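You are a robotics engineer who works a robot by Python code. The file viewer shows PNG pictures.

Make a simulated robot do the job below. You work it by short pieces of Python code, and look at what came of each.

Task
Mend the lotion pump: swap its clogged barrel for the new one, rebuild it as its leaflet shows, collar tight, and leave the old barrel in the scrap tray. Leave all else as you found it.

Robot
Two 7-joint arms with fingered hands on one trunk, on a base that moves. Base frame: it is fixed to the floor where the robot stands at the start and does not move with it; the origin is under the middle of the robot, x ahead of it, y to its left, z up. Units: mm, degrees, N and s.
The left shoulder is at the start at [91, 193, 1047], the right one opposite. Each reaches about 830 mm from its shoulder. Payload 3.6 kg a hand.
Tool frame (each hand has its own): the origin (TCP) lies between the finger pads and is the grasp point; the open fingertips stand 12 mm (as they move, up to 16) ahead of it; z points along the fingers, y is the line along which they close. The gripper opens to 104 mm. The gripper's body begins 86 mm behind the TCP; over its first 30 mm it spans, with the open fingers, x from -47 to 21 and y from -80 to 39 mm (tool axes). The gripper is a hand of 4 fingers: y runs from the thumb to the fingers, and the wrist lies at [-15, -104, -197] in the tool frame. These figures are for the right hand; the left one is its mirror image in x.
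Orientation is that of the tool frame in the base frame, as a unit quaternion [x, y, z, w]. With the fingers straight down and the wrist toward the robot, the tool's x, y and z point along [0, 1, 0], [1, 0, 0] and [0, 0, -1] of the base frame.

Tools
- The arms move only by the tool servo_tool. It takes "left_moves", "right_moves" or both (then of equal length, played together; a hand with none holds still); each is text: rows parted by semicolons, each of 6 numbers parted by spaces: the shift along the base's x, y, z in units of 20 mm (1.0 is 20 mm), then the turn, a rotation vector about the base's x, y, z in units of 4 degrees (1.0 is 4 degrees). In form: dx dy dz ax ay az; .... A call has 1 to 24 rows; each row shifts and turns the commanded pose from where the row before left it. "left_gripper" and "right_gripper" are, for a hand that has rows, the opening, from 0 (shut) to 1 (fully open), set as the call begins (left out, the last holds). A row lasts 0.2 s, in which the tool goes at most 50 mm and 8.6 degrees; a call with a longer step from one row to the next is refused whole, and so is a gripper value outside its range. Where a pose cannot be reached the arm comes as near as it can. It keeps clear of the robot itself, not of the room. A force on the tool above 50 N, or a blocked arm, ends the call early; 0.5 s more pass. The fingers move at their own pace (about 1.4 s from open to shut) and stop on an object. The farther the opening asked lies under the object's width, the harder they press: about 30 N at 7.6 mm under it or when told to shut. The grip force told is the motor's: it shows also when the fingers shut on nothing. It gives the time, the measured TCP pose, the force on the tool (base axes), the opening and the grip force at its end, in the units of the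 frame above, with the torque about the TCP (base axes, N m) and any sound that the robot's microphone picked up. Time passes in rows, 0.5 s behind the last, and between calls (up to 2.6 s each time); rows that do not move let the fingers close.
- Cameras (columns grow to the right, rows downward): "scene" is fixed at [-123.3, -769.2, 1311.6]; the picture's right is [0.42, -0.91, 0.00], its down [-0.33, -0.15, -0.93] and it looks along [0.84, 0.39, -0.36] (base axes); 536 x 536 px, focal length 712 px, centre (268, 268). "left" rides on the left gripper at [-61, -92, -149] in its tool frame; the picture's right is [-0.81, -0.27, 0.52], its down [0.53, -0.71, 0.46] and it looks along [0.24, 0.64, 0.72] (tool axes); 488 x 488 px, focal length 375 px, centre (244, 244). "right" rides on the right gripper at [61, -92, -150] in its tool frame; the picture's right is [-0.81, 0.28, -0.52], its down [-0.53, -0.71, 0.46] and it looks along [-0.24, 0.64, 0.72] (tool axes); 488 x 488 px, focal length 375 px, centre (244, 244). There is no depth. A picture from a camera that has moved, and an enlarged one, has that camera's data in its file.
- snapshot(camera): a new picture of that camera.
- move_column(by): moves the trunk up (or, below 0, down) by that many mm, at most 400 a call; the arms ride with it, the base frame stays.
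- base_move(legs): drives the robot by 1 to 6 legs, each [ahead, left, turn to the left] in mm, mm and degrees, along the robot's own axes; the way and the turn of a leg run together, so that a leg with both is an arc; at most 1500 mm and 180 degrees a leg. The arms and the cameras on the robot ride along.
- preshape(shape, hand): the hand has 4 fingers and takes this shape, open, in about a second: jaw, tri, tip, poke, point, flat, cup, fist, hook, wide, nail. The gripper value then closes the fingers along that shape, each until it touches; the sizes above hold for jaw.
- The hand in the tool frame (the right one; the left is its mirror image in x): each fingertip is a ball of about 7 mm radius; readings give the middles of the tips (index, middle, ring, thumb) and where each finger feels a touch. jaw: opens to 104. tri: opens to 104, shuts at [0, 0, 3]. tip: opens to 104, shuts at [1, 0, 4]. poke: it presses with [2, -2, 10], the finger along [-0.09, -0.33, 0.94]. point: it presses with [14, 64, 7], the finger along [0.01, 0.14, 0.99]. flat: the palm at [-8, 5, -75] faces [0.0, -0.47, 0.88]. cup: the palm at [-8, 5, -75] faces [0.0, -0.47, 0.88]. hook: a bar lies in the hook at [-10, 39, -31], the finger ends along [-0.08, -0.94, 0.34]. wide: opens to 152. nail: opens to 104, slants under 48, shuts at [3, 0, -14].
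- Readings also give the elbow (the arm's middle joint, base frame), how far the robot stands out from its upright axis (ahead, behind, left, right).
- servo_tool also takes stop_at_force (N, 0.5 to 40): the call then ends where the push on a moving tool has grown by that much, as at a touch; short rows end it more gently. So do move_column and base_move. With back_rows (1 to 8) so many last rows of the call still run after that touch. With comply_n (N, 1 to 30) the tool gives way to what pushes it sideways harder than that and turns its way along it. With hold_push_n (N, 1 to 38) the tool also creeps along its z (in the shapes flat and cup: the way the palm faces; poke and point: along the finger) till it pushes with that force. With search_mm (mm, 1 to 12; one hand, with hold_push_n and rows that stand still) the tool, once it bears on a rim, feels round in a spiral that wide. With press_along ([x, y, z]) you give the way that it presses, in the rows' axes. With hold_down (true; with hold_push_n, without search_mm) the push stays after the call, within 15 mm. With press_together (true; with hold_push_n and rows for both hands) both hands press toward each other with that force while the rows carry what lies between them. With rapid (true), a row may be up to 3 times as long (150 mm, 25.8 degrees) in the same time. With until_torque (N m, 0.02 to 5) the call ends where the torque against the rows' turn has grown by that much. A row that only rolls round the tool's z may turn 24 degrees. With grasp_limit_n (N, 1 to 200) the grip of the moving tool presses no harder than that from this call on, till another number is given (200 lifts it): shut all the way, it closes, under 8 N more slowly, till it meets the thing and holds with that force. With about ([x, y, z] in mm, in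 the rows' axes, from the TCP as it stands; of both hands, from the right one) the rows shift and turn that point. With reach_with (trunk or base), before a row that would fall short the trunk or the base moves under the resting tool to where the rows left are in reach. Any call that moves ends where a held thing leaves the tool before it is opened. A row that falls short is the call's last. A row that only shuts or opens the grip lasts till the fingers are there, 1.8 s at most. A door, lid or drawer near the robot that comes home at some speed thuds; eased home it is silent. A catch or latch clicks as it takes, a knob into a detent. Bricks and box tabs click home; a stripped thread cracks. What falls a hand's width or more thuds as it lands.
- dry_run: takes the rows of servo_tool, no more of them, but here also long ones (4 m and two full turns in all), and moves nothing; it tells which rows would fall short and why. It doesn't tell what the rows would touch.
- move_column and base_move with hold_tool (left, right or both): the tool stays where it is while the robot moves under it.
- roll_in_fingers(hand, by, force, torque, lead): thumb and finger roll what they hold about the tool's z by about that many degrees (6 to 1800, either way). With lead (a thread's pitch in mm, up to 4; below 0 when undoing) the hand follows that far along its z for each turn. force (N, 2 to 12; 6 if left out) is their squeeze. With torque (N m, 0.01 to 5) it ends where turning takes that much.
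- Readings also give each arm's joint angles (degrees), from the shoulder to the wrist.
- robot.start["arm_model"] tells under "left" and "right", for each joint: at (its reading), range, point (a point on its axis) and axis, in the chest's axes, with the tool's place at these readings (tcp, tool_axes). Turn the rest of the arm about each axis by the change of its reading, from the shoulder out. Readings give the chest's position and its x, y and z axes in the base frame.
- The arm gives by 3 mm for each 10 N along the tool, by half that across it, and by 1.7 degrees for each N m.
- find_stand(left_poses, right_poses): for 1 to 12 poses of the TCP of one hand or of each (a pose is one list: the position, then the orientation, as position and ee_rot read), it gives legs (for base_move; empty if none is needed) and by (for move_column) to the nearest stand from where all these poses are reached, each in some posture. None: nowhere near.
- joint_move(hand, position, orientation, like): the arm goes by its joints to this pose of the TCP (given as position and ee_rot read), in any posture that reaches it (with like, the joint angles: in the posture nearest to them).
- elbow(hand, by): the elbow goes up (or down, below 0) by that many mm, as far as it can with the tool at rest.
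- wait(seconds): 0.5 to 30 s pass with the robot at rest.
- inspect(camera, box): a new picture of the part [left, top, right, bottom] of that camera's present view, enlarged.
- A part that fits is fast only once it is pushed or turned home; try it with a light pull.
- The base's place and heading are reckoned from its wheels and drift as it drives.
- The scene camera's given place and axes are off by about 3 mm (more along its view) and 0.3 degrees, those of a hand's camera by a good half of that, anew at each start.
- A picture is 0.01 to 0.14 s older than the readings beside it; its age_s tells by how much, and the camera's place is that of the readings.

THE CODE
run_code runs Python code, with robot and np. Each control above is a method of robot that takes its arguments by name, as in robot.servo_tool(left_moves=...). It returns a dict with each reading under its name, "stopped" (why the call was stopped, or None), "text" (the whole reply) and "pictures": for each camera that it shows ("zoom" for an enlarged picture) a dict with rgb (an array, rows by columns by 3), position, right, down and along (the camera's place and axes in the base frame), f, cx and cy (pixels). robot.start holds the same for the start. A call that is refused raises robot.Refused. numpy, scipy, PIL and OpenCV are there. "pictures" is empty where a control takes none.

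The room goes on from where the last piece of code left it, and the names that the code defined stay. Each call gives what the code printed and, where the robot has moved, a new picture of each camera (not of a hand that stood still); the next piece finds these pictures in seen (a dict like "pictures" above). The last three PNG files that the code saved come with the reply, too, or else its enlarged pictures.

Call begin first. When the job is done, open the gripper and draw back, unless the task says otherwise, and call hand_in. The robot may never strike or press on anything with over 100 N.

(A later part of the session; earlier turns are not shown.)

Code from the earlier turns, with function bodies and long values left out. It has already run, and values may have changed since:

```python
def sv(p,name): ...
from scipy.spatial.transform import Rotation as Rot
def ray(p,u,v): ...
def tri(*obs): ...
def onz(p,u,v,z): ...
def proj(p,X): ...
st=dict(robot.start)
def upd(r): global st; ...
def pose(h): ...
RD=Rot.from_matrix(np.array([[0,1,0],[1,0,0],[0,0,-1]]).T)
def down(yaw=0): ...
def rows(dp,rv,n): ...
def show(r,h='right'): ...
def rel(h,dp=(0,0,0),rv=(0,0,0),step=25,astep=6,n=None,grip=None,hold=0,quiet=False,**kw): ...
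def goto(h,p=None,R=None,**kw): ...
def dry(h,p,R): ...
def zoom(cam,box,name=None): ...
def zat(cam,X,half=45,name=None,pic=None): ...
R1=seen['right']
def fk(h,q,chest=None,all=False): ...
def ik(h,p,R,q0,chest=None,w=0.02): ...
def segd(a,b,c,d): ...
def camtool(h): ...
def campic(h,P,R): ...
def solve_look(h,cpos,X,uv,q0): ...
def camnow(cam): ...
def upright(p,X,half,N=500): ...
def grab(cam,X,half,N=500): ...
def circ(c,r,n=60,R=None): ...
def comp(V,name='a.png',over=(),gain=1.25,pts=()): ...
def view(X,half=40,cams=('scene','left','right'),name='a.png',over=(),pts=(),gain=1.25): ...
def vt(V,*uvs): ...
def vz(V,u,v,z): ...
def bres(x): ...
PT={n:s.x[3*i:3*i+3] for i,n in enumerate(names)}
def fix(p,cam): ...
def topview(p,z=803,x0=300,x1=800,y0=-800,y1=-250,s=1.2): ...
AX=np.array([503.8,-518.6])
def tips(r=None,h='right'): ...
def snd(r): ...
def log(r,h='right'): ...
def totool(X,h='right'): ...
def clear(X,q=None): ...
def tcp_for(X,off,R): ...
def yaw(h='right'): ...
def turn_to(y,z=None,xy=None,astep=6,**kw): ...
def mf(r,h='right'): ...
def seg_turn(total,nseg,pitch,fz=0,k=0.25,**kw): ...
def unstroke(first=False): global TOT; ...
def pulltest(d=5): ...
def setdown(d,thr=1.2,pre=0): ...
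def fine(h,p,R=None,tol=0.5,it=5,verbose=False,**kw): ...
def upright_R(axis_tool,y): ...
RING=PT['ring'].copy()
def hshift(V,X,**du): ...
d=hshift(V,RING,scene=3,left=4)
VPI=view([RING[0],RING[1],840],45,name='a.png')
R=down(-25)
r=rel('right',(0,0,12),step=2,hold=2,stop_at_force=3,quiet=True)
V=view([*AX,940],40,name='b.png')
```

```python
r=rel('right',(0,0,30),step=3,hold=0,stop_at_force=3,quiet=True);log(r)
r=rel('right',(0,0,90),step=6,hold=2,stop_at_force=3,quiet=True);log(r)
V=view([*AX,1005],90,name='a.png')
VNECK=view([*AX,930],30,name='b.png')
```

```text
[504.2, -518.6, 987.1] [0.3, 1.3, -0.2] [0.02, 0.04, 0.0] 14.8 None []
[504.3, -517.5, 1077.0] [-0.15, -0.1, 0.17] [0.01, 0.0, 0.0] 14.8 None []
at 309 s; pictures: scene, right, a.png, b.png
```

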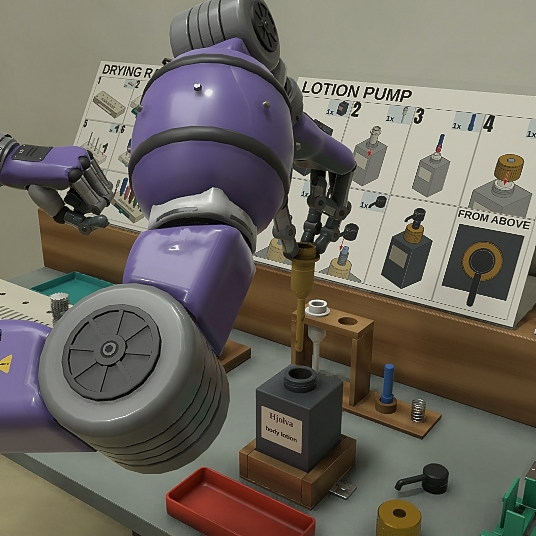

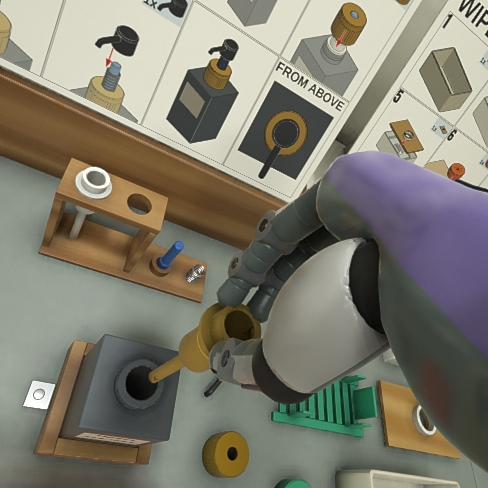

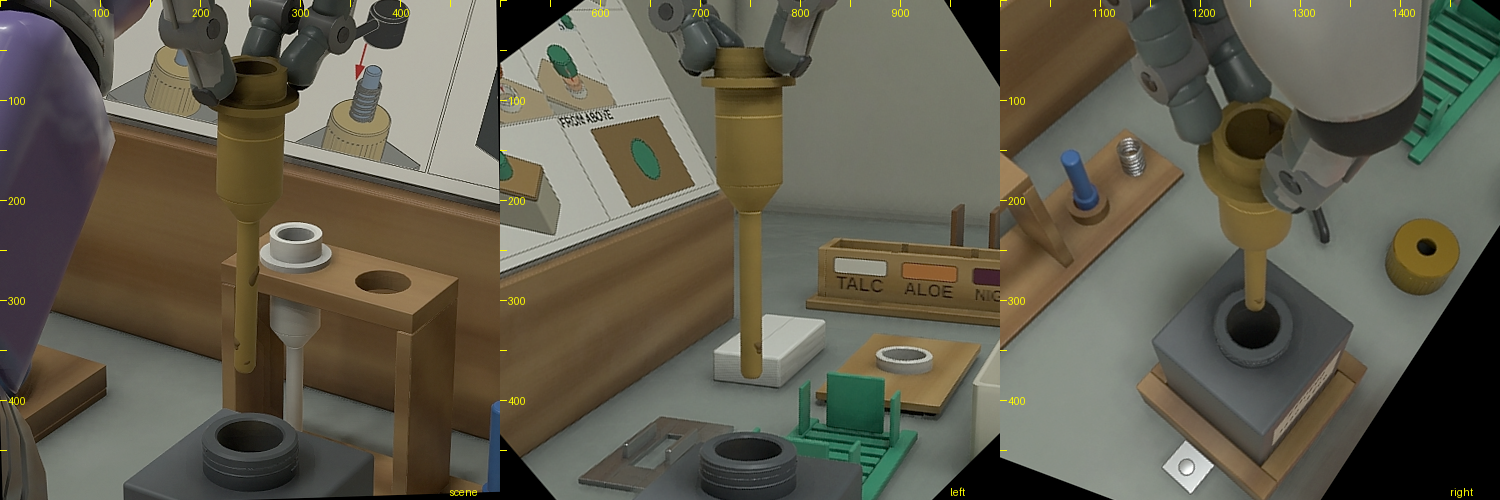

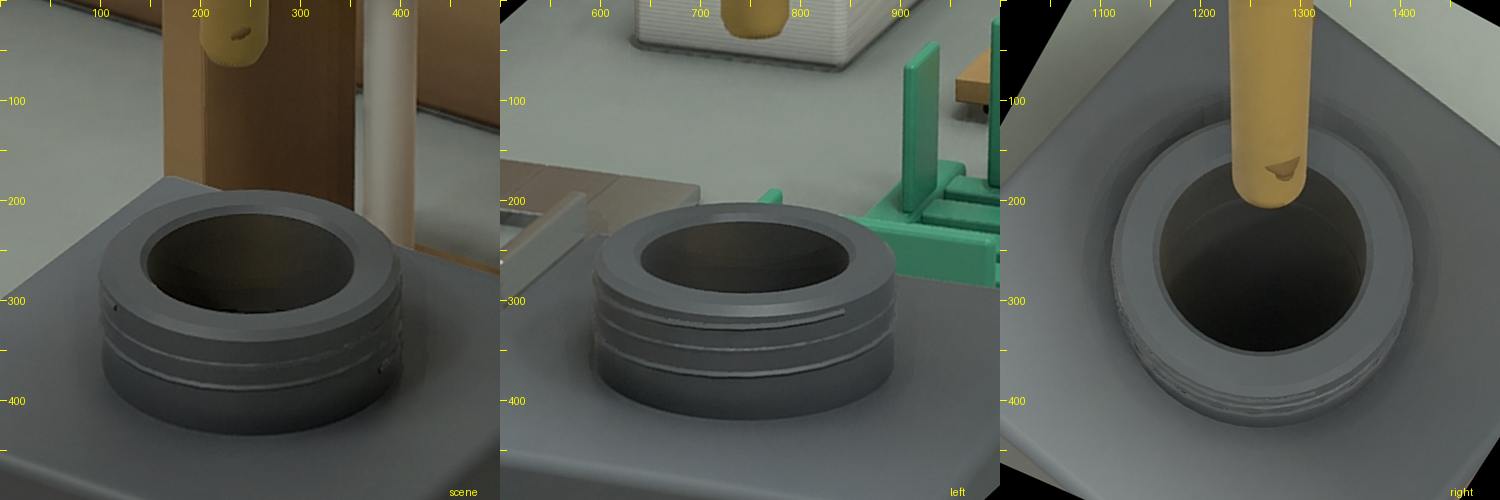

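```python
tipb,e=vt(V,(245,372),(751.5,378));topb,e2=vt(V,(254,66),(748,48));print(tipb,e,topb,e2,totool(tipb),totool(topb));OB=totool(tipb)
NECK,e=vt(VNECK,(251,261),(745,255),(1263,254));print('neck',NECK,e)
r=goto('right',(400,-590,1060),down(-10),hold=2);print(r['right_joint angles'],r['right_elbow'])
V=view([400,-505,815],110,name='a.png',cams=('scene','left','right'))
```

```text
[ 502.62 -517.39  956.62] [0.8, 0.8] [ 504.43 -519.93 1075.83] [0.9, 0.9] [ -0.    -1.18 120.39] [-2.14  1.15  1.18]
neck [ 503.37 -519.06  928.96] [0.2, 1.13, 1.01]
right t 310.5 p [ 398.  -590.5 1059.9] rv [ 0.32 -0.16 -9.98] F [0.4, -0.8, -0.2] T [-0.02, -0.01, 0.0] open 14.9 gf 9.0 stop None
[146.4, 97.9, -65.3, 95.7, 87.2, -98.4, 5.8] [90.5, -550.1, 1050.0]
at 311 s; pictures: scene, right, a.png
```

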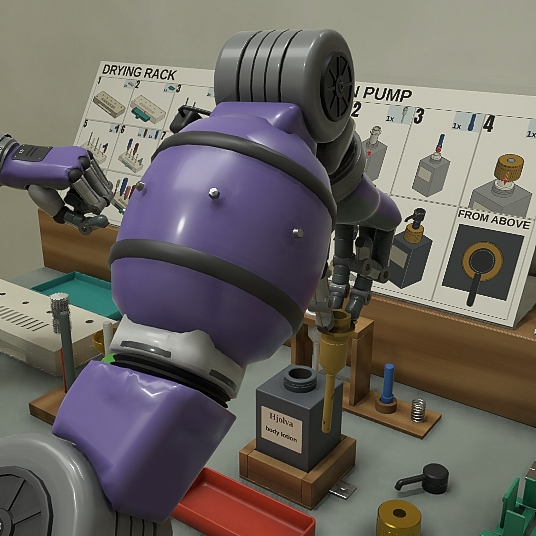

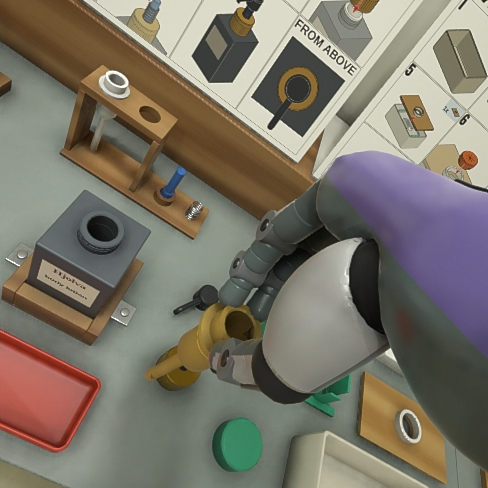

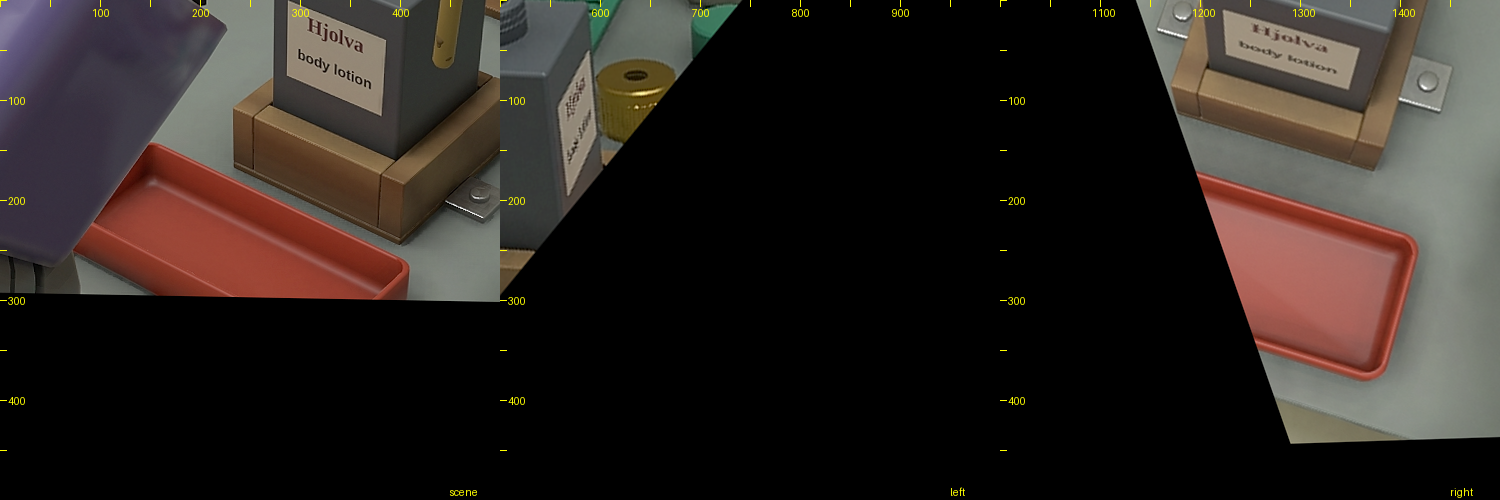

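```python
c,e=vt(V,(406,264),(1413,243));print(c,e);zr=c[2]
print('front right',vz(V,1381,376,zr))
R1f=fix(R1,'right')
cs=np.array([onz(R1f,u,v,zr) for u,v in [(61,232),(191,240),(196,290),(60,293)]]);print(cs,cs.mean(0))
TC=cs.mean(0);ul=(cs[0]+cs[3]-cs[1]-cs[2]);ul/=np.linalg.norm(ul);print(ul,np.degrees(np.arctan2(-ul[0],ul[1])))
def tiltR(t,y=-10): return Rot.from_euler('z',y,degrees=True)*Rot.from_euler('x',t,degrees=True)*RD
for t in (60,68,75):
    R=tiltR(t);tip=np.r_[(TC+ul*55)[:2],808];P=tip-R.apply(OB);print(t,P)
    pts=np.array([[-17,22,8],[-35,0,-35],[-35,30,-35],[-47,20,-86],[-47,20,-129],[-60,-104,-197],[-20,-60,-60]],float)
    print((P+R.apply(pts)).round().tolist())
    dry('right',P,R)
```

```text
[ 408.66 -574.49  826.99] [0.41, 0.41]
front right [ 350.65 -565.29  826.99]
[[ 438.7  -427.79  826.99]
 [ 412.45 -581.24  826.99]
 [ 344.29 -563.66  826.99]
 [ 369.86 -413.58  826.99]] [ 391.33 -496.57  826.99]
[0.17 0.99 0.  ] -9.688921431499782
60 [ 383.64 -545.23  868.19]
[[405.0, -551.0, 849.0], [375.0, -592.0, 855.0], [405.0, -598.0, 855.0], [386.0, -645.0, 870.0], [380.0, -682.0, 892.0], [246.0, -725.0, 915.0], [314.0, -596.0, 881.0]]
every row is in reach
right fingertips at the last pose, as now bent (base frame): [[400.0, -540.0, 873.0], [400.0, -549.0, 858.0], [370.0, -613.0, 880.0], [369.0, -540.0, 867.0]]
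68 [ 382.36 -552.48  853.1 ]
[[404.0, -555.0, 834.0], [374.0, -597.0, 834.0], [404.0, -603.0, 834.0], [385.0, -652.0, 842.0], [378.0, -691.0, 858.0], [244.0, -736.0, 871.0], [312.0, -604.0, 857.0]]
every row is in reach
right fingertips at the last pose, as now bent (base frame): [[398.0, -548.0, 859.0], [399.0, -555.0, 843.0], [368.0, -621.0, 855.0], [368.0, -547.0, 852.0]]
75 [ 381.55 -557.07  839.16]
[[404.0, -558.0, 821.0], [374.0, -599.0, 814.0], [404.0, -604.0, 814.0], [385.0, -654.0, 816.0], [377.0, -695.0, 827.0], [243.0, -742.0, 832.0], [312.0, -609.0, 835.0]]
every row is in reach
right fingertips at the last pose, as now bent (base frame): [[397.0, -554.0, 846.0], [398.0, -558.0, 830.0], [367.0, -626.0, 833.0], [367.0, -552.0, 838.0]]
at 311 s; pictures: scene
```

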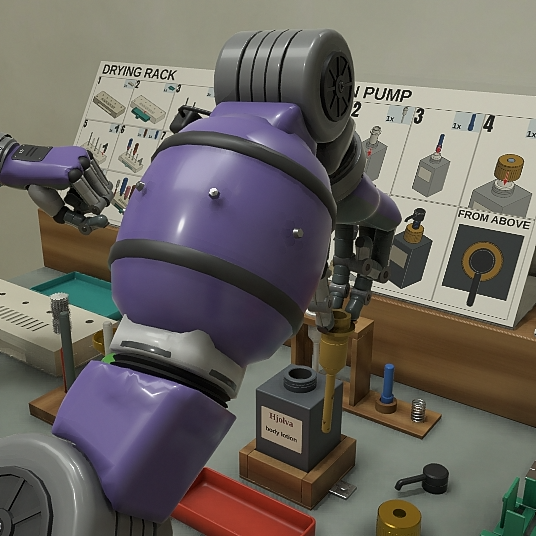

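```python
R=tiltR(68);tip=np.r_[(TC+ul*59)[:2],808];PTR=tip-R.apply(OB)
r=goto('right',PTR+[0,0,170],R,astep=5,hold=1);print(r['right_joint angles'],r['right_elbow'])
r=goto('right',PTR+[0,0,35],R,step=10,stop_at_force=3,hold=2);print(r['right_joint angles'],r['right_elbow'])
V=view([391,-520,850],110,name='a.png',cams=('scene','right'))
```

```text
right t 313.9 p [ 383.2 -549.3 1023.3] rv [67.72 -5.77 -8.69] F [-0.1, 0.1, -0.3] T [-0.03, 0.03, 0.01] open 14.2 gf 8.8 stop None
[150.8, 111.4, -94.6, 79.3, 145.6, -81.1, 7.1] [35.4, -538.5, 1005.8]
right t 319.9 p [ 384.7 -548.6  887.5] rv [67.54 -5.76 -8.78] F [0.1, -0.1, 0.1] T [0.01, 0.0, 0.03] open 14.2 gf 9.2 stop None
[153.9, 114.2, -119.2, 77.3, 153.0, -73.6, -14.5] [27.8, -536.1, 978.1]
at 320 s; pictures: scene, right, a.png
```

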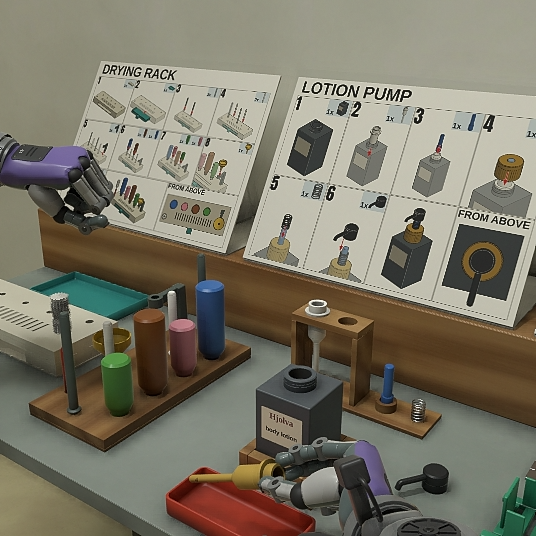

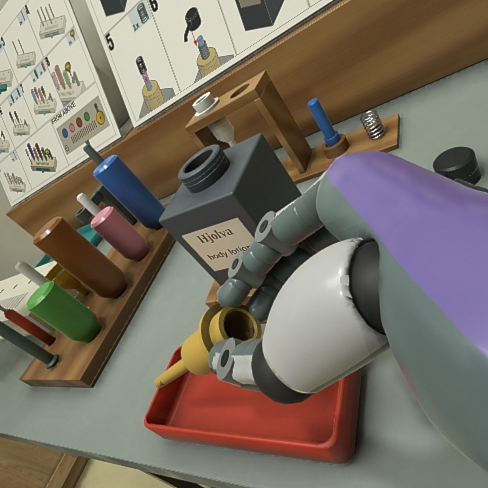

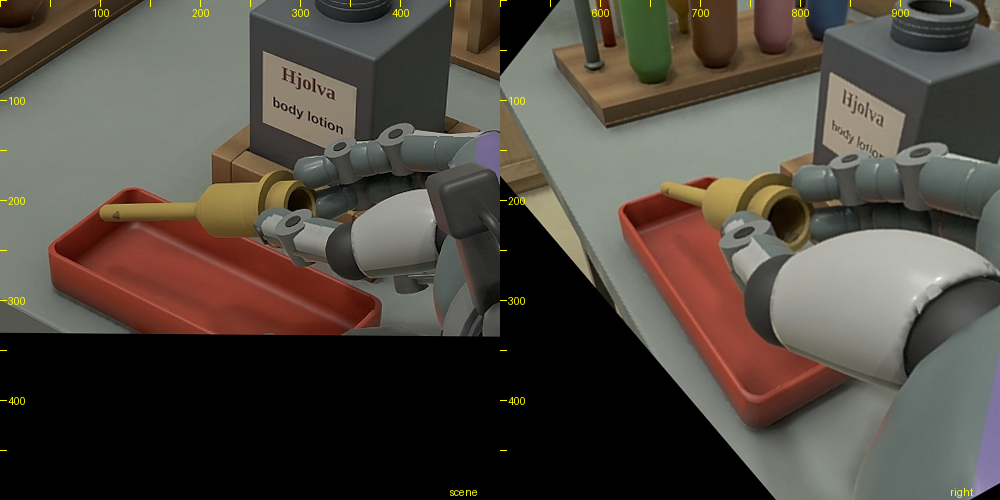

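```python
t,e=vt(V,(102,213),(664,188));print(t,e,'along',(t-TC)@ul,'across',(t-TC)@np.array([ul[1],-ul[0],0]))
r=rel('right',(-1.5,-1.5,-22),step=3,stop_at_force=2,quiet=True,hold=1);log(r)
if not r['stopped']:
    r=rel('right',(0,0,-14),step=1,stop_at_force=1.6,quiet=True,hold=2);log(r)
V=view([391,-510,835],100,name='a.png',cams=('scene','right'))
```

```text
[ 400.12 -439.12  836.84] [0.18, 0.18] along 58.110870018286185 across -0.9963718297976625
[384.3, -548.9, 866.3] [0.1, 0.3, 0.4] [0.0, 0.0, 0.0] 14.9 None []
[382.2, -548.6, 850.8] [0.15, -0.02, -0.17] [-0.01, 0.01, 0.0] 13.2 None []
at 325 s; pictures: scene, right, a.png
```

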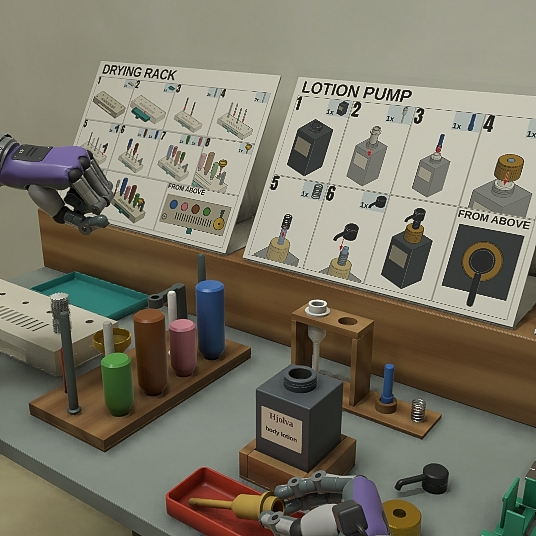

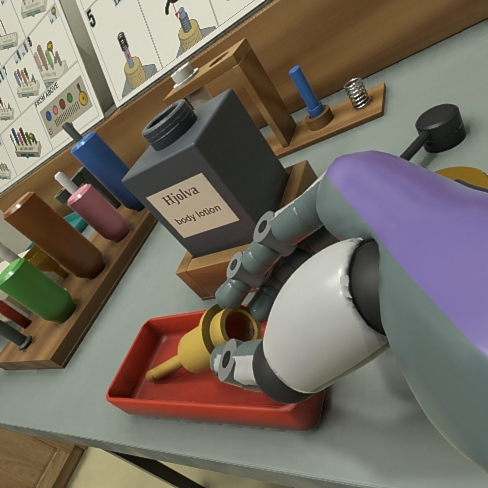

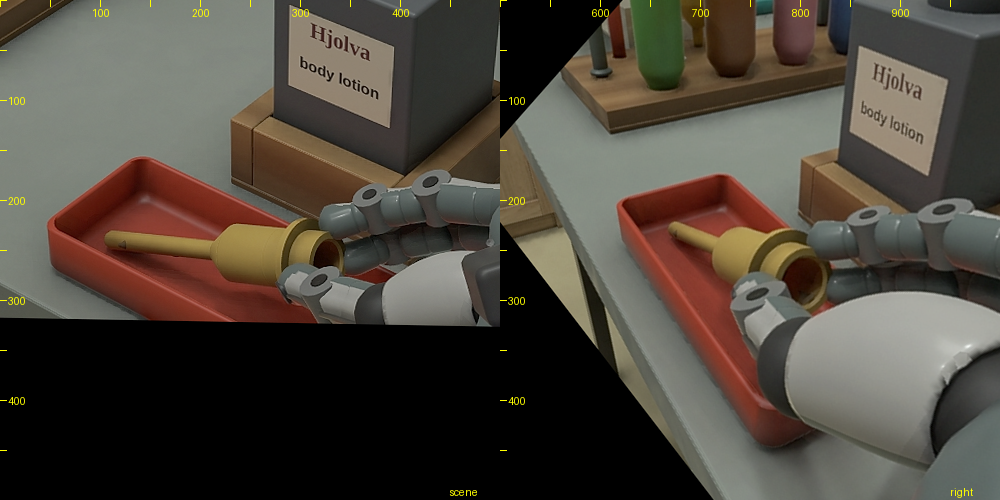

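```python
t,e=vt(V,(107,241),(671,229));print(t,e)
r=rel('right',(0,0,-5),step=1,stop_at_force=1.3,quiet=True,hold=1);log(r)
r=rel('right',n=4,grip=0.29,quiet=True);log(r)
V=view([391,-510,835],100,name='a.png',cams=('scene','right'))
```

```text
[ 398.96 -437.72  806.17] [0.83, 0.83]
[381.8, -549.2, 846.4] [0.1, -1.6, -0.3] [0.02, 0.0, -0.01] 13.9 None []
[381.8, -549.2, 846.5] [0.04, -0.12, -0.08] [0.05, -0.04, 0.01] 30.9 None []
at 329 s; pictures: scene, right, a.png
```

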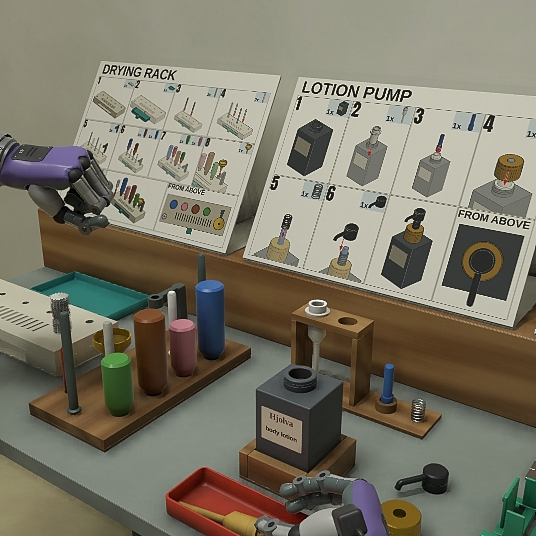

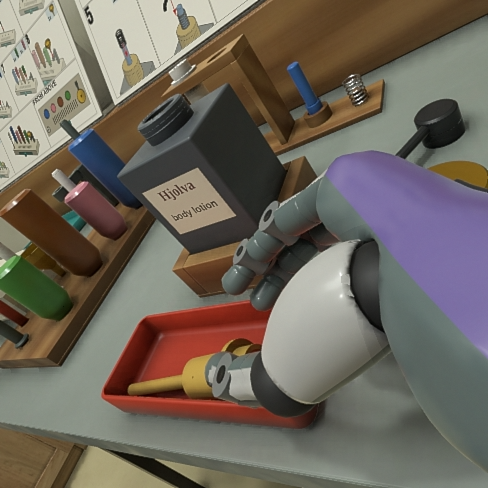

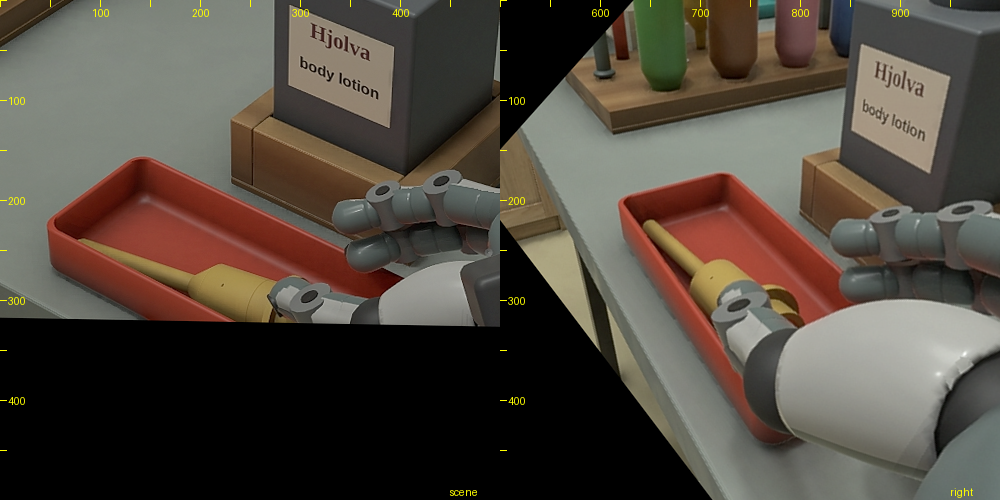

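```python
r=rel('right',(0,0,30),step=6,quiet=True,stop_at_force=3);log(r)
r=rel('right',(0,0,150),step=20,quiet=True);log(r)
r=goto('right',(420,-545,1040),down(-10),astep=6,hold=1);print(r['right_joint angles'],r['right_elbow'])
VT=view([391,-500,815],100,name='a.png',cams=('scene','right'))
NB=PT['barrel'].copy()
R=down(-10)
r=goto('right',(NB[0],NB[1],1010),R,grip=0.42,hold=1);print(r['right_joint angles'],r['right_elbow'])
r=goto('right',(NB[0],NB[1],950),R,step=10,stop_at_force=3,hold=2);print(r['right_joint angles'],clear([*AX,930]))
V=view([NB[0],NB[1],930],40,name='b.png')
```

```text
[382.3, -548.7, 875.4] [-0.9, -0.6, -0.7] [0.02, -0.03, 0.01] 30.9 None []
[380.9, -549.4, 1026.1] [-0.3, -0.1, -0.8] [0.02, 0.02, 0.0] 30.9 None []
right t 335.3 p [ 422.7 -544.3 1043.3] rv [  0.24  -0.08 -10.39] F [0.6, -0.4, 0.3] T [0.01, 0.01, 0.0] open 30.9 gf 0.0 stop None
[134.6, 97.1, -57.6, 103.9, 88.4, -94.3, 15.8] [95.4, -549.3, 1051.6]
right t 338.5 p [ 686.4 -468.4 1008.3] rv [-0.24  0.08 -9.73] F [-0.9, -1.1, 0.4] T [-0.02, 0.0, -0.01] open 44.0 gf 0.0 stop None
[129.3, 52.1, -63.5, 61.8, 67.0, -81.6, 15.0] [320.0, -468.8, 1078.3]
right t 341.4 p [ 687.8 -467.4  951.6] rv [-0.16  0.   -9.73] F [0.2, -0.6, -0.2] T [0.0, -0.02, 0.01] open 44.0 gf 0.2 stop None
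[121.2, 55.4, -63.0, 67.5, 66.4, -75.7, 18.3] {'ball': 122, 'wrist': 187, 'w2': 166, 'cam': 206, 'el': array([ 308., -480., 1051.])}
at 341 s; pictures: scene, right, a.png, b.png
```

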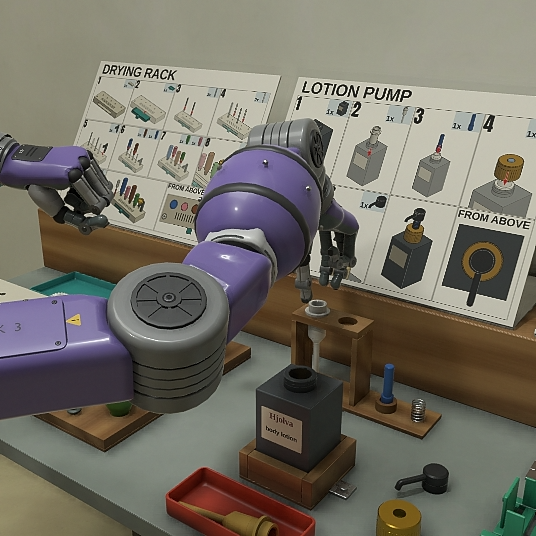

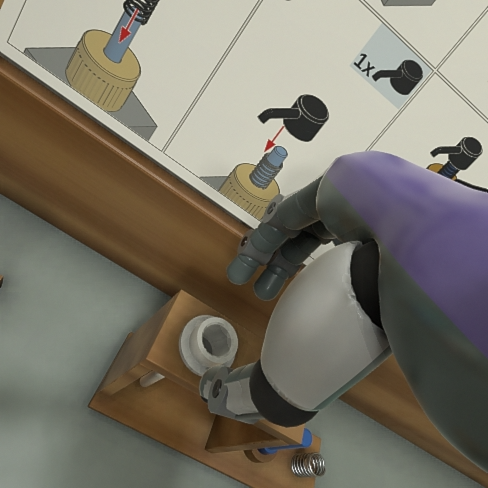

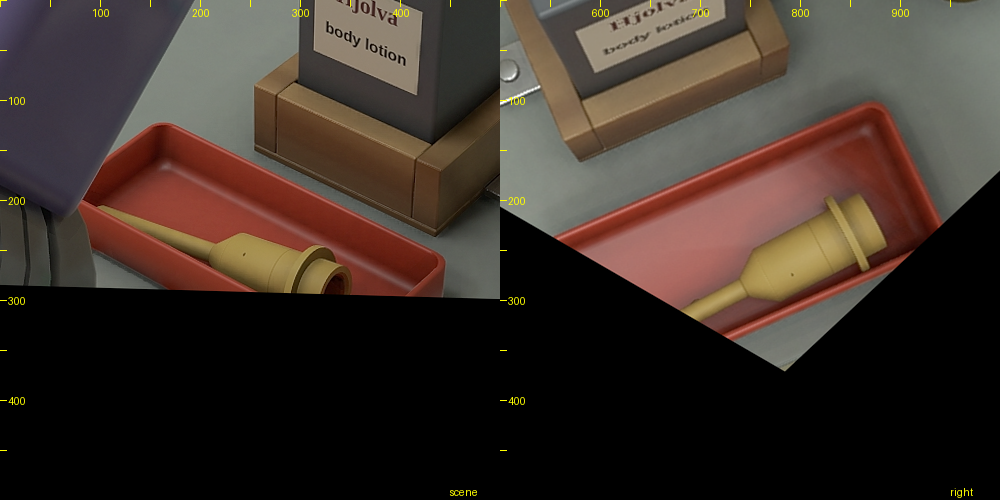

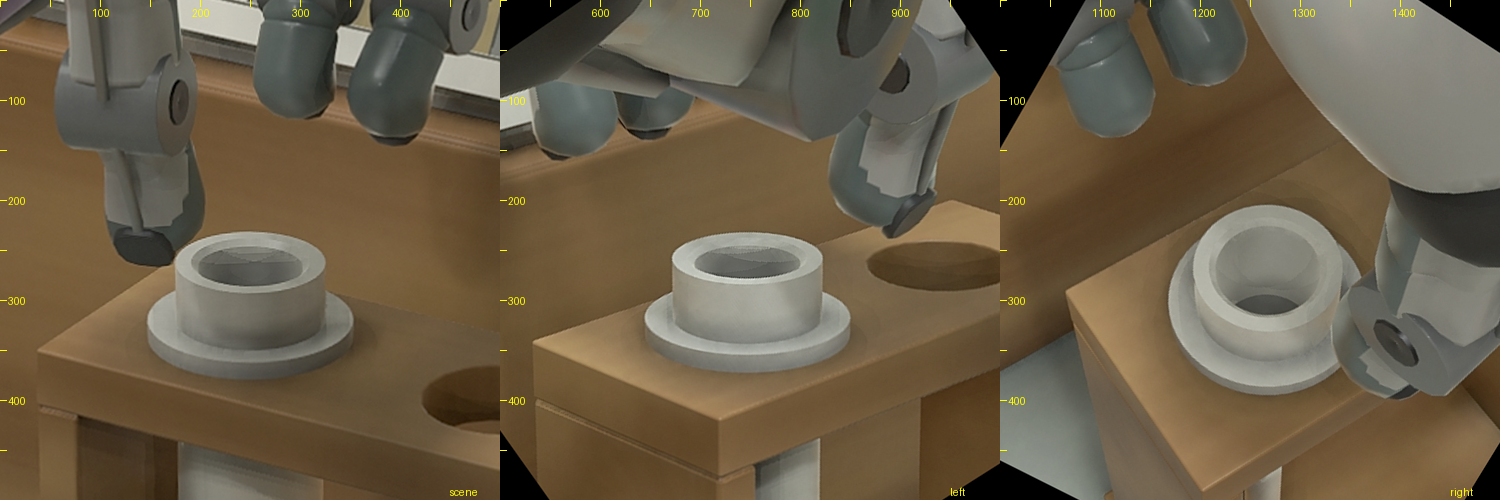

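```python
x=vz(V,1268,268,927.9);print(x,vt(V,(250.5,262),(747.5,259)),totool(x))
p,_=pose('right')
r=rel('right',(NB[0]-p[0]-0.4,NB[1]-p[1]-0.3,929-p[2]),step=3,hold=2,stop_at_force=2.5,quiet=True);log(r)
r=rel('right',n=4,grip=0.0,grasp_limit_n=9,quiet=True);log(r);print(r['right_touch'],r['right_fingertips'],r['right_gripper_force'])
V=view([NB[0],NB[1],925],40,name='a.png')
r=rel('right',(0,0,12),step=2,hold=2,stop_at_force=3,quiet=True);log(r)
V=view([NB[0],NB[1],925],40,name='b.png')
```

```text
[ 683.47 -468.75  927.9 ] (array([ 687.36, -468.15,  928.07]), [0.31, 0.31]) [-1.99 -4.04 23.7 ]
[685.4, -468.2, 926.6] [0.34, -0.08, -0.16] [0.01, 0.02, 0.02] 44.0 None []
[685.7, -469.5, 927.9] [1.29, -0.08, 0.91] [-0.01, -0.09, 0.01] 17.3 None []
[[8.4, 10.5, 6.2], [-3.7, 13.0, 11.1], None, [0.4, -14.6, 3.2]] [[9.2, 13.4, 3.7], [-8.2, 16.9, 3.9], [-25.1, -7.0, -63.5], [-0.1, -19.5, 2.8]] 8.6
[685.9, -469.2, 930.2] [1.4, 0.2, -0.6] [0.0, -0.1, 0.0] 17.1 stopped in row 4 (right hand): the force on the tool changed by as much as was asked; the commanded pose now lies on the row's line, as far along as the tool got []
at 347 s; pictures: scene, right, a.png, b.png
```

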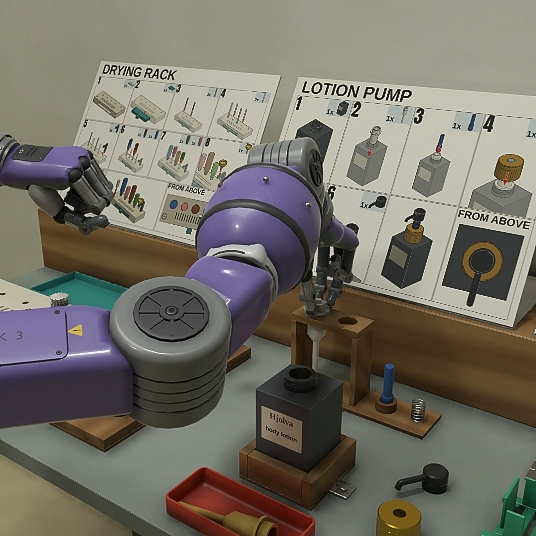

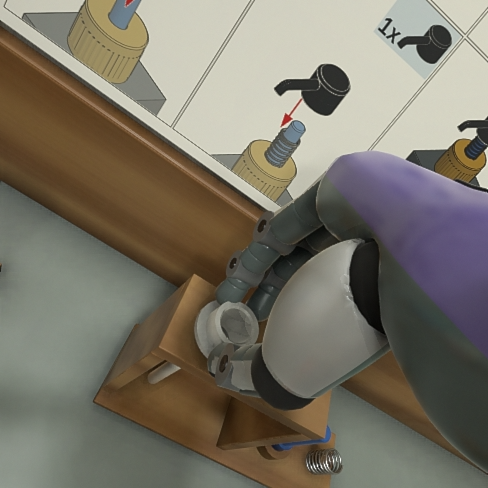

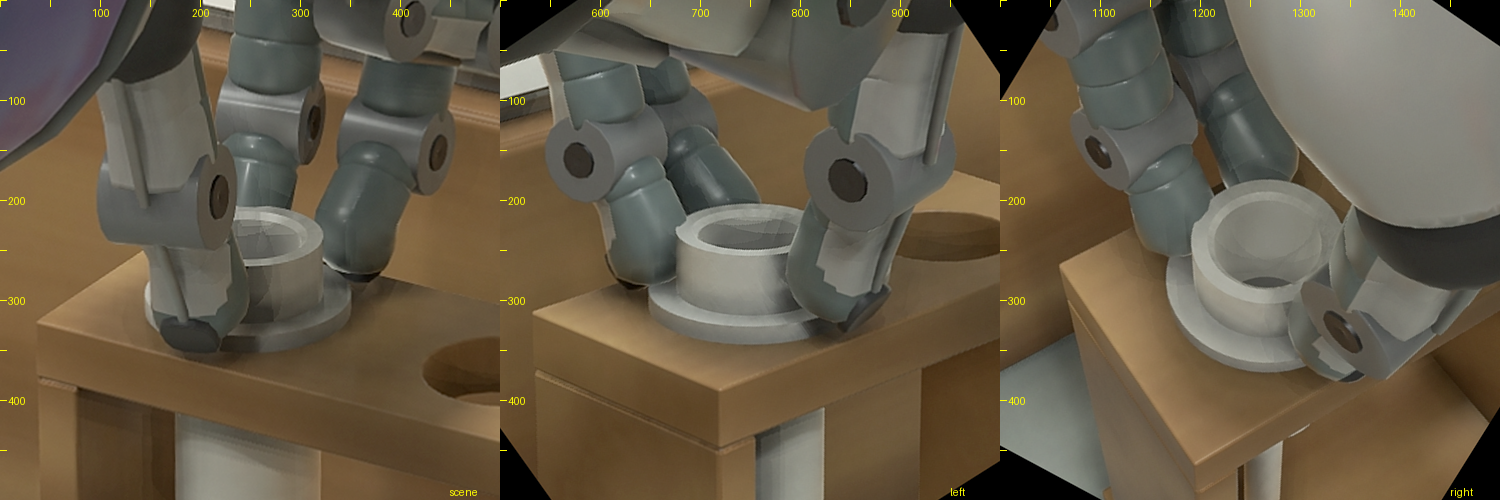

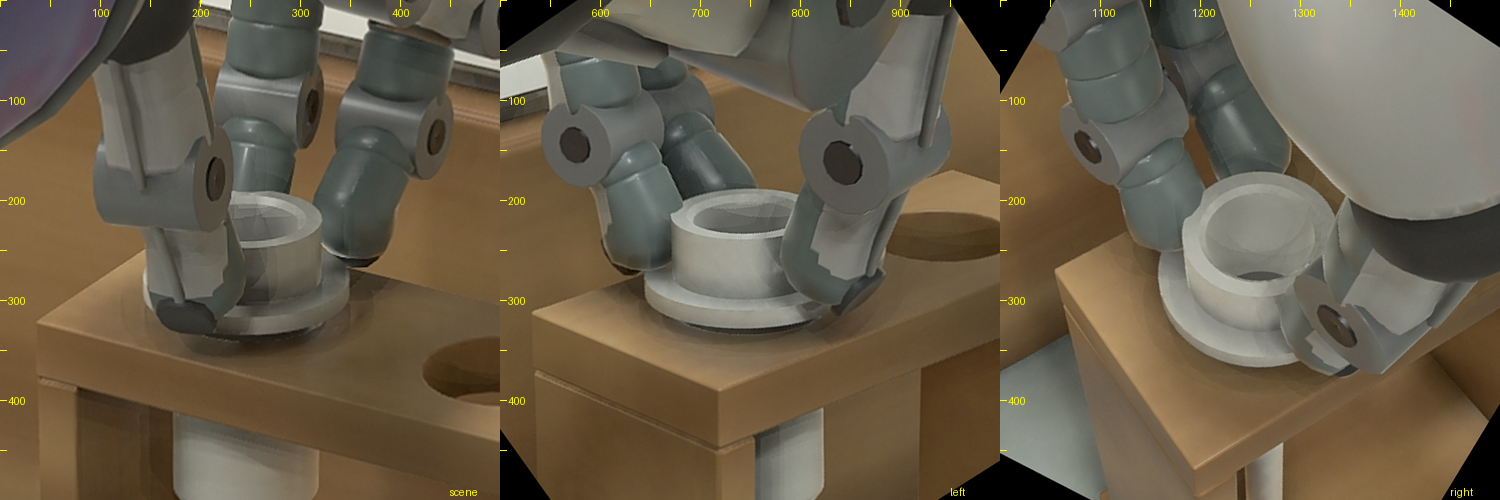

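```python
r=rel('right',(0,0,-2),n=2,hold=1,quiet=True);log(r)
r=rel('right',n=3,grip=0.36,quiet=True);log(r)
r=rel('right',(0.6,0.3,2.6),n=2,hold=2,quiet=True);log(r)
V=view([NB[0],NB[1],925],40,name='a.png')
r=rel('right',n=4,grip=0.0,grasp_limit_n=9,quiet=True);log(r);print(r['right_touch'],r['right_fingertips'],r['right_gripper_force'])
V=view([NB[0],NB[1],925],40,name='b.png')
```

```text
[685.7, -469.4, 928.9] [3.0, -0.8, 0.8] [-0.01, -0.09, 0.0] 17.2 None []
[685.6, -469.0, 927.9] [1.05, -0.31, -0.12] [-0.04, 0.01, 0.02] 37.6 None []
[686.0, -468.5, 931.8] [0.32, -0.21, 0.04] [0.01, 0.0, -0.02] 37.6 None []
[685.9, -468.6, 932.1] [0.11, 0.22, 0.4] [0.0, -0.06, -0.01] 17.0 None []
[[7.0, 10.3, 4.0], [-4.9, 9.0, 4.1], None, [1.1, -12.4, 4.1]] [[9.4, 14.2, 4.1], [-8.5, 12.8, 3.9], [-25.4, -7.2, -62.1], [0.8, -18.2, 2.2]] 8.5
at 353 s; pictures: scene, a.png, b.png
```

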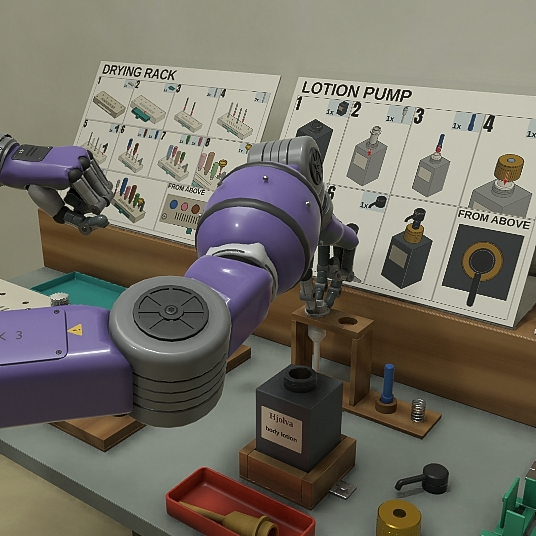

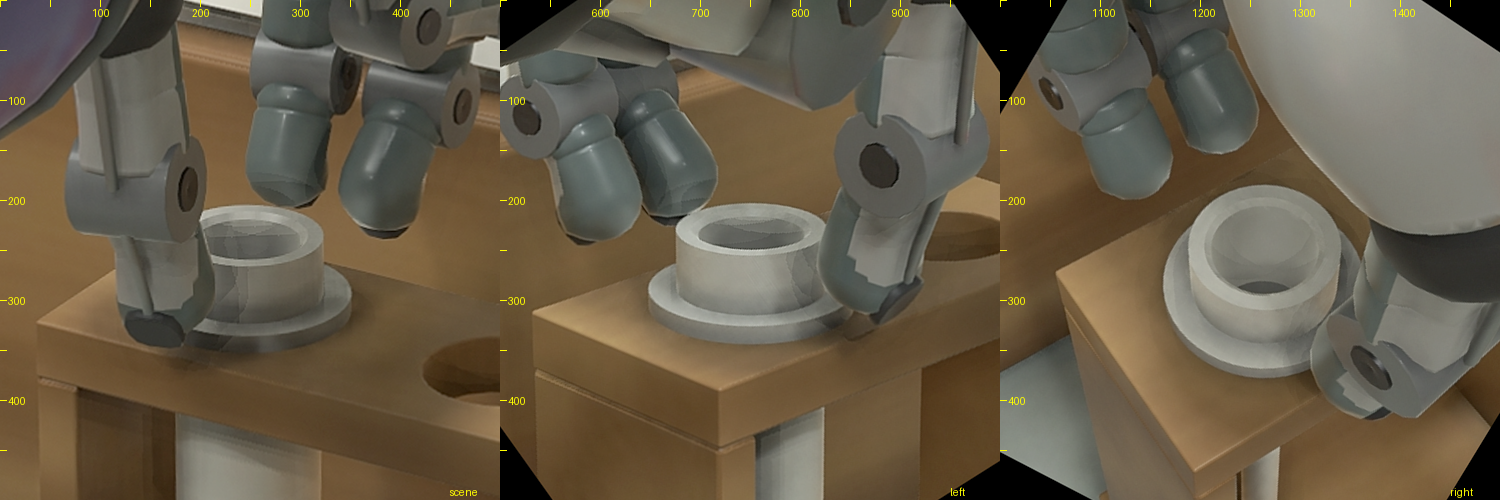

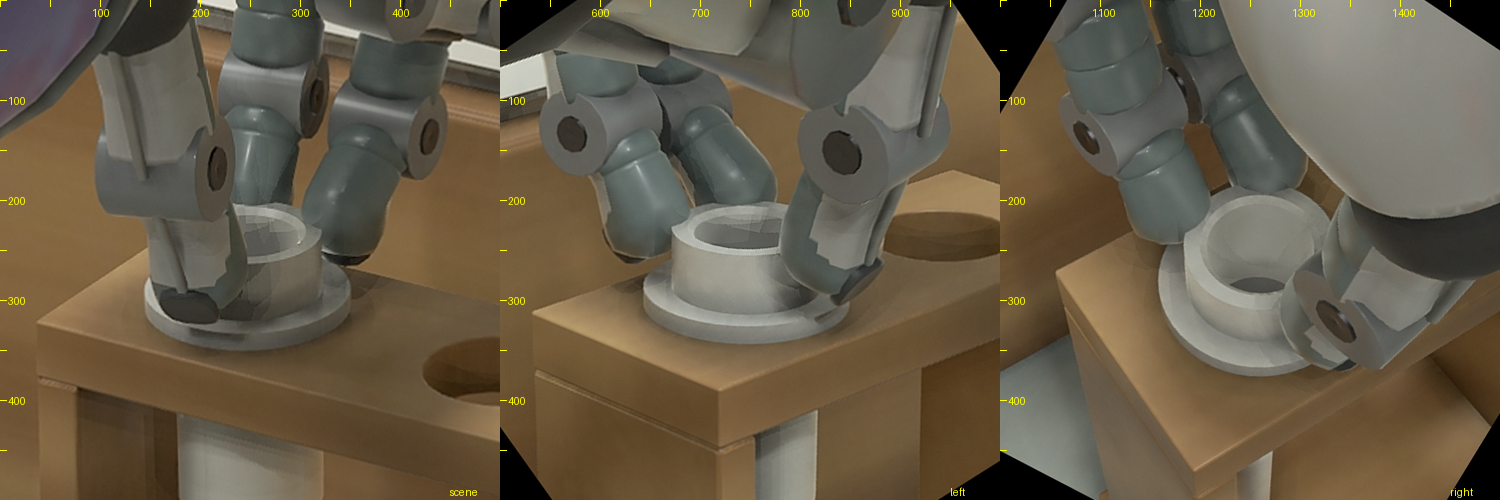

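```python
r=rel('right',n=3,grip=0.34,quiet=True)
r=rel('right',(0.2,0,-1.8),n=2,hold=2,quiet=True);log(r)
r=rel('right',n=4,grip=0.0,grasp_limit_n=9,quiet=True);log(r);print(r['right_touch'],r['right_fingertips'],r['right_gripper_force'])
V=view([NB[0],NB[1],925],40,name='a.png')
r=rel('right',(0,0,12),step=2,hold=2,stop_at_force=3,quiet=True);log(r)
V=view([NB[0],NB[1],925],40,name='b.png')
```

```text
[685.9, -468.8, 928.8] [-0.13, -0.02, -0.19] [-0.03, 0.02, 0.0] 35.3 None []
[685.9, -468.8, 929.1] [0.17, 0.01, 0.32] [-0.01, -0.02, 0.01] 14.1 None []
[[8.5, 8.8, 5.9], [-6.3, 7.8, 2.7], None, [0.6, -12.7, 3.1]] [[10.0, 12.8, 4.8], [-8.9, 12.6, 3.1], [-24.9, -6.9, -61.2], [-0.4, -19.4, 3.8]] 6.6
[686.5, -468.7, 942.0] [-0.09, 0.15, -0.18] [0.05, -0.03, -0.03] 13.2 None []
at 359 s; pictures: scene, right, a.png, b.png
```

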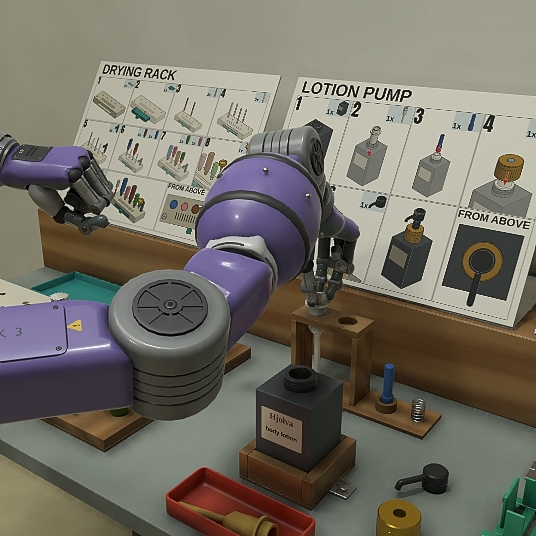

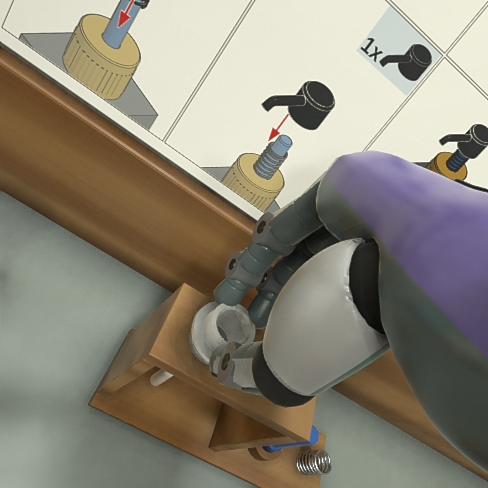

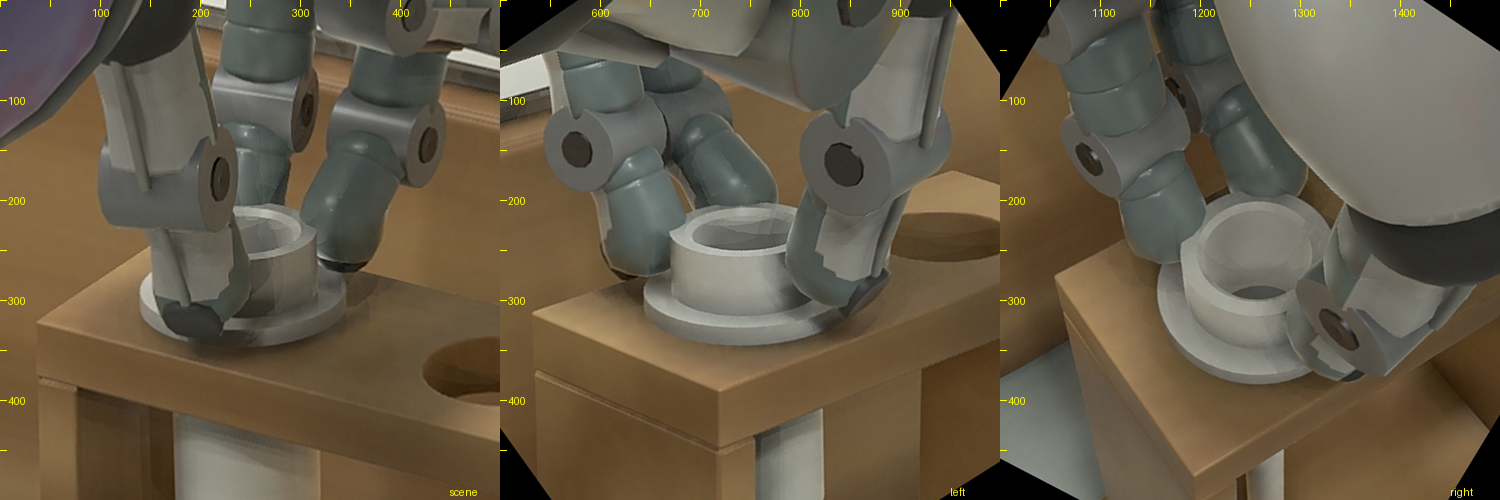

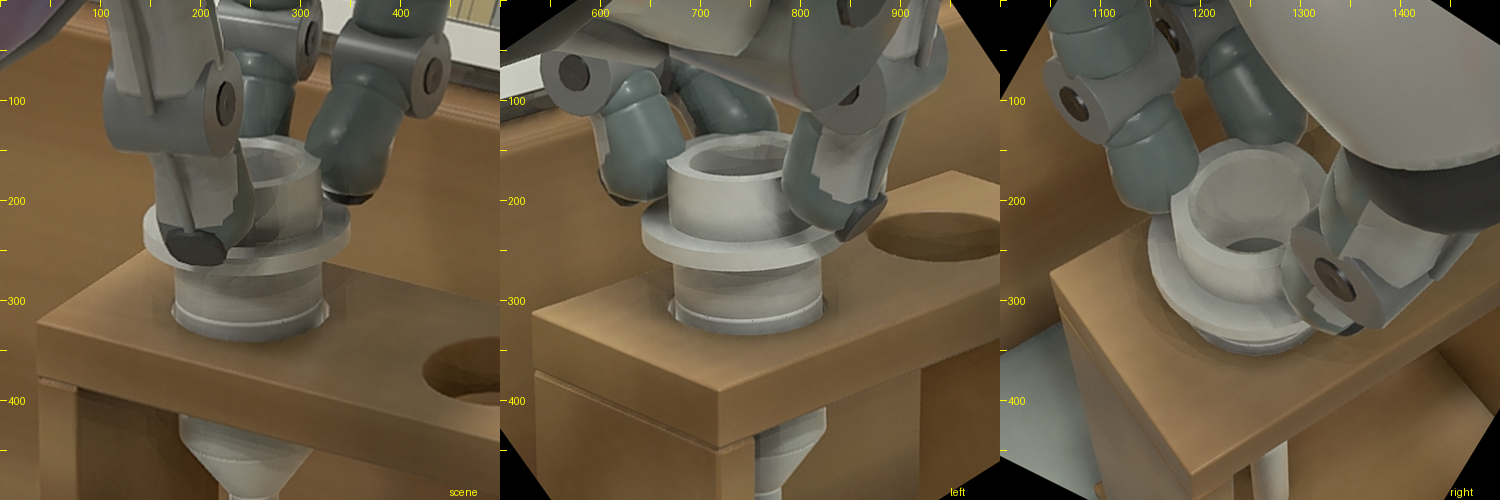

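```python
r=rel('right',(0,0,30),step=3,stop_at_force=3,quiet=True);log(r)
if not r['stopped']:
    r=rel('right',(0,0,100),step=6,hold=1,stop_at_force=3,quiet=True);log(r)
if not r['stopped']:
    r=goto('right',(*AX,1075),down(-25),step=15,astep=3,hold=2);print(r['right_joint angles'],r['right_elbow'],r['right_touch'])
    V=view([*AX,1005],90,name='a.png')
```

```text
[686.9, -469.7, 971.5] [0.1, -0.5, 0.0] [-0.01, -0.01, 0.03] 13.2 None []
[686.1, -468.6, 1072.7] [0.2, 0.5, 0.1] [0.0, -0.02, -0.04] 13.2 None []
right t 369.1 p [ 504.  -519.2 1074. ] rv [  0.57  -0.08 -24.81] F [0.2, 0.0, 0.0] T [0.01, -0.04, -0.02] open 13.3 gf 8.6 stop None
[131.8, 79.0, -55.1, 96.7, 71.8, -101.7, 34.0] [189.7, -537.0, 1078.2] [[8.4, 9.5, 4.5], [-5.4, 9.1, 3.8], None, [0.2, -13.9, 3.0]]
at 369 s; pictures: scene, right, a.png
```

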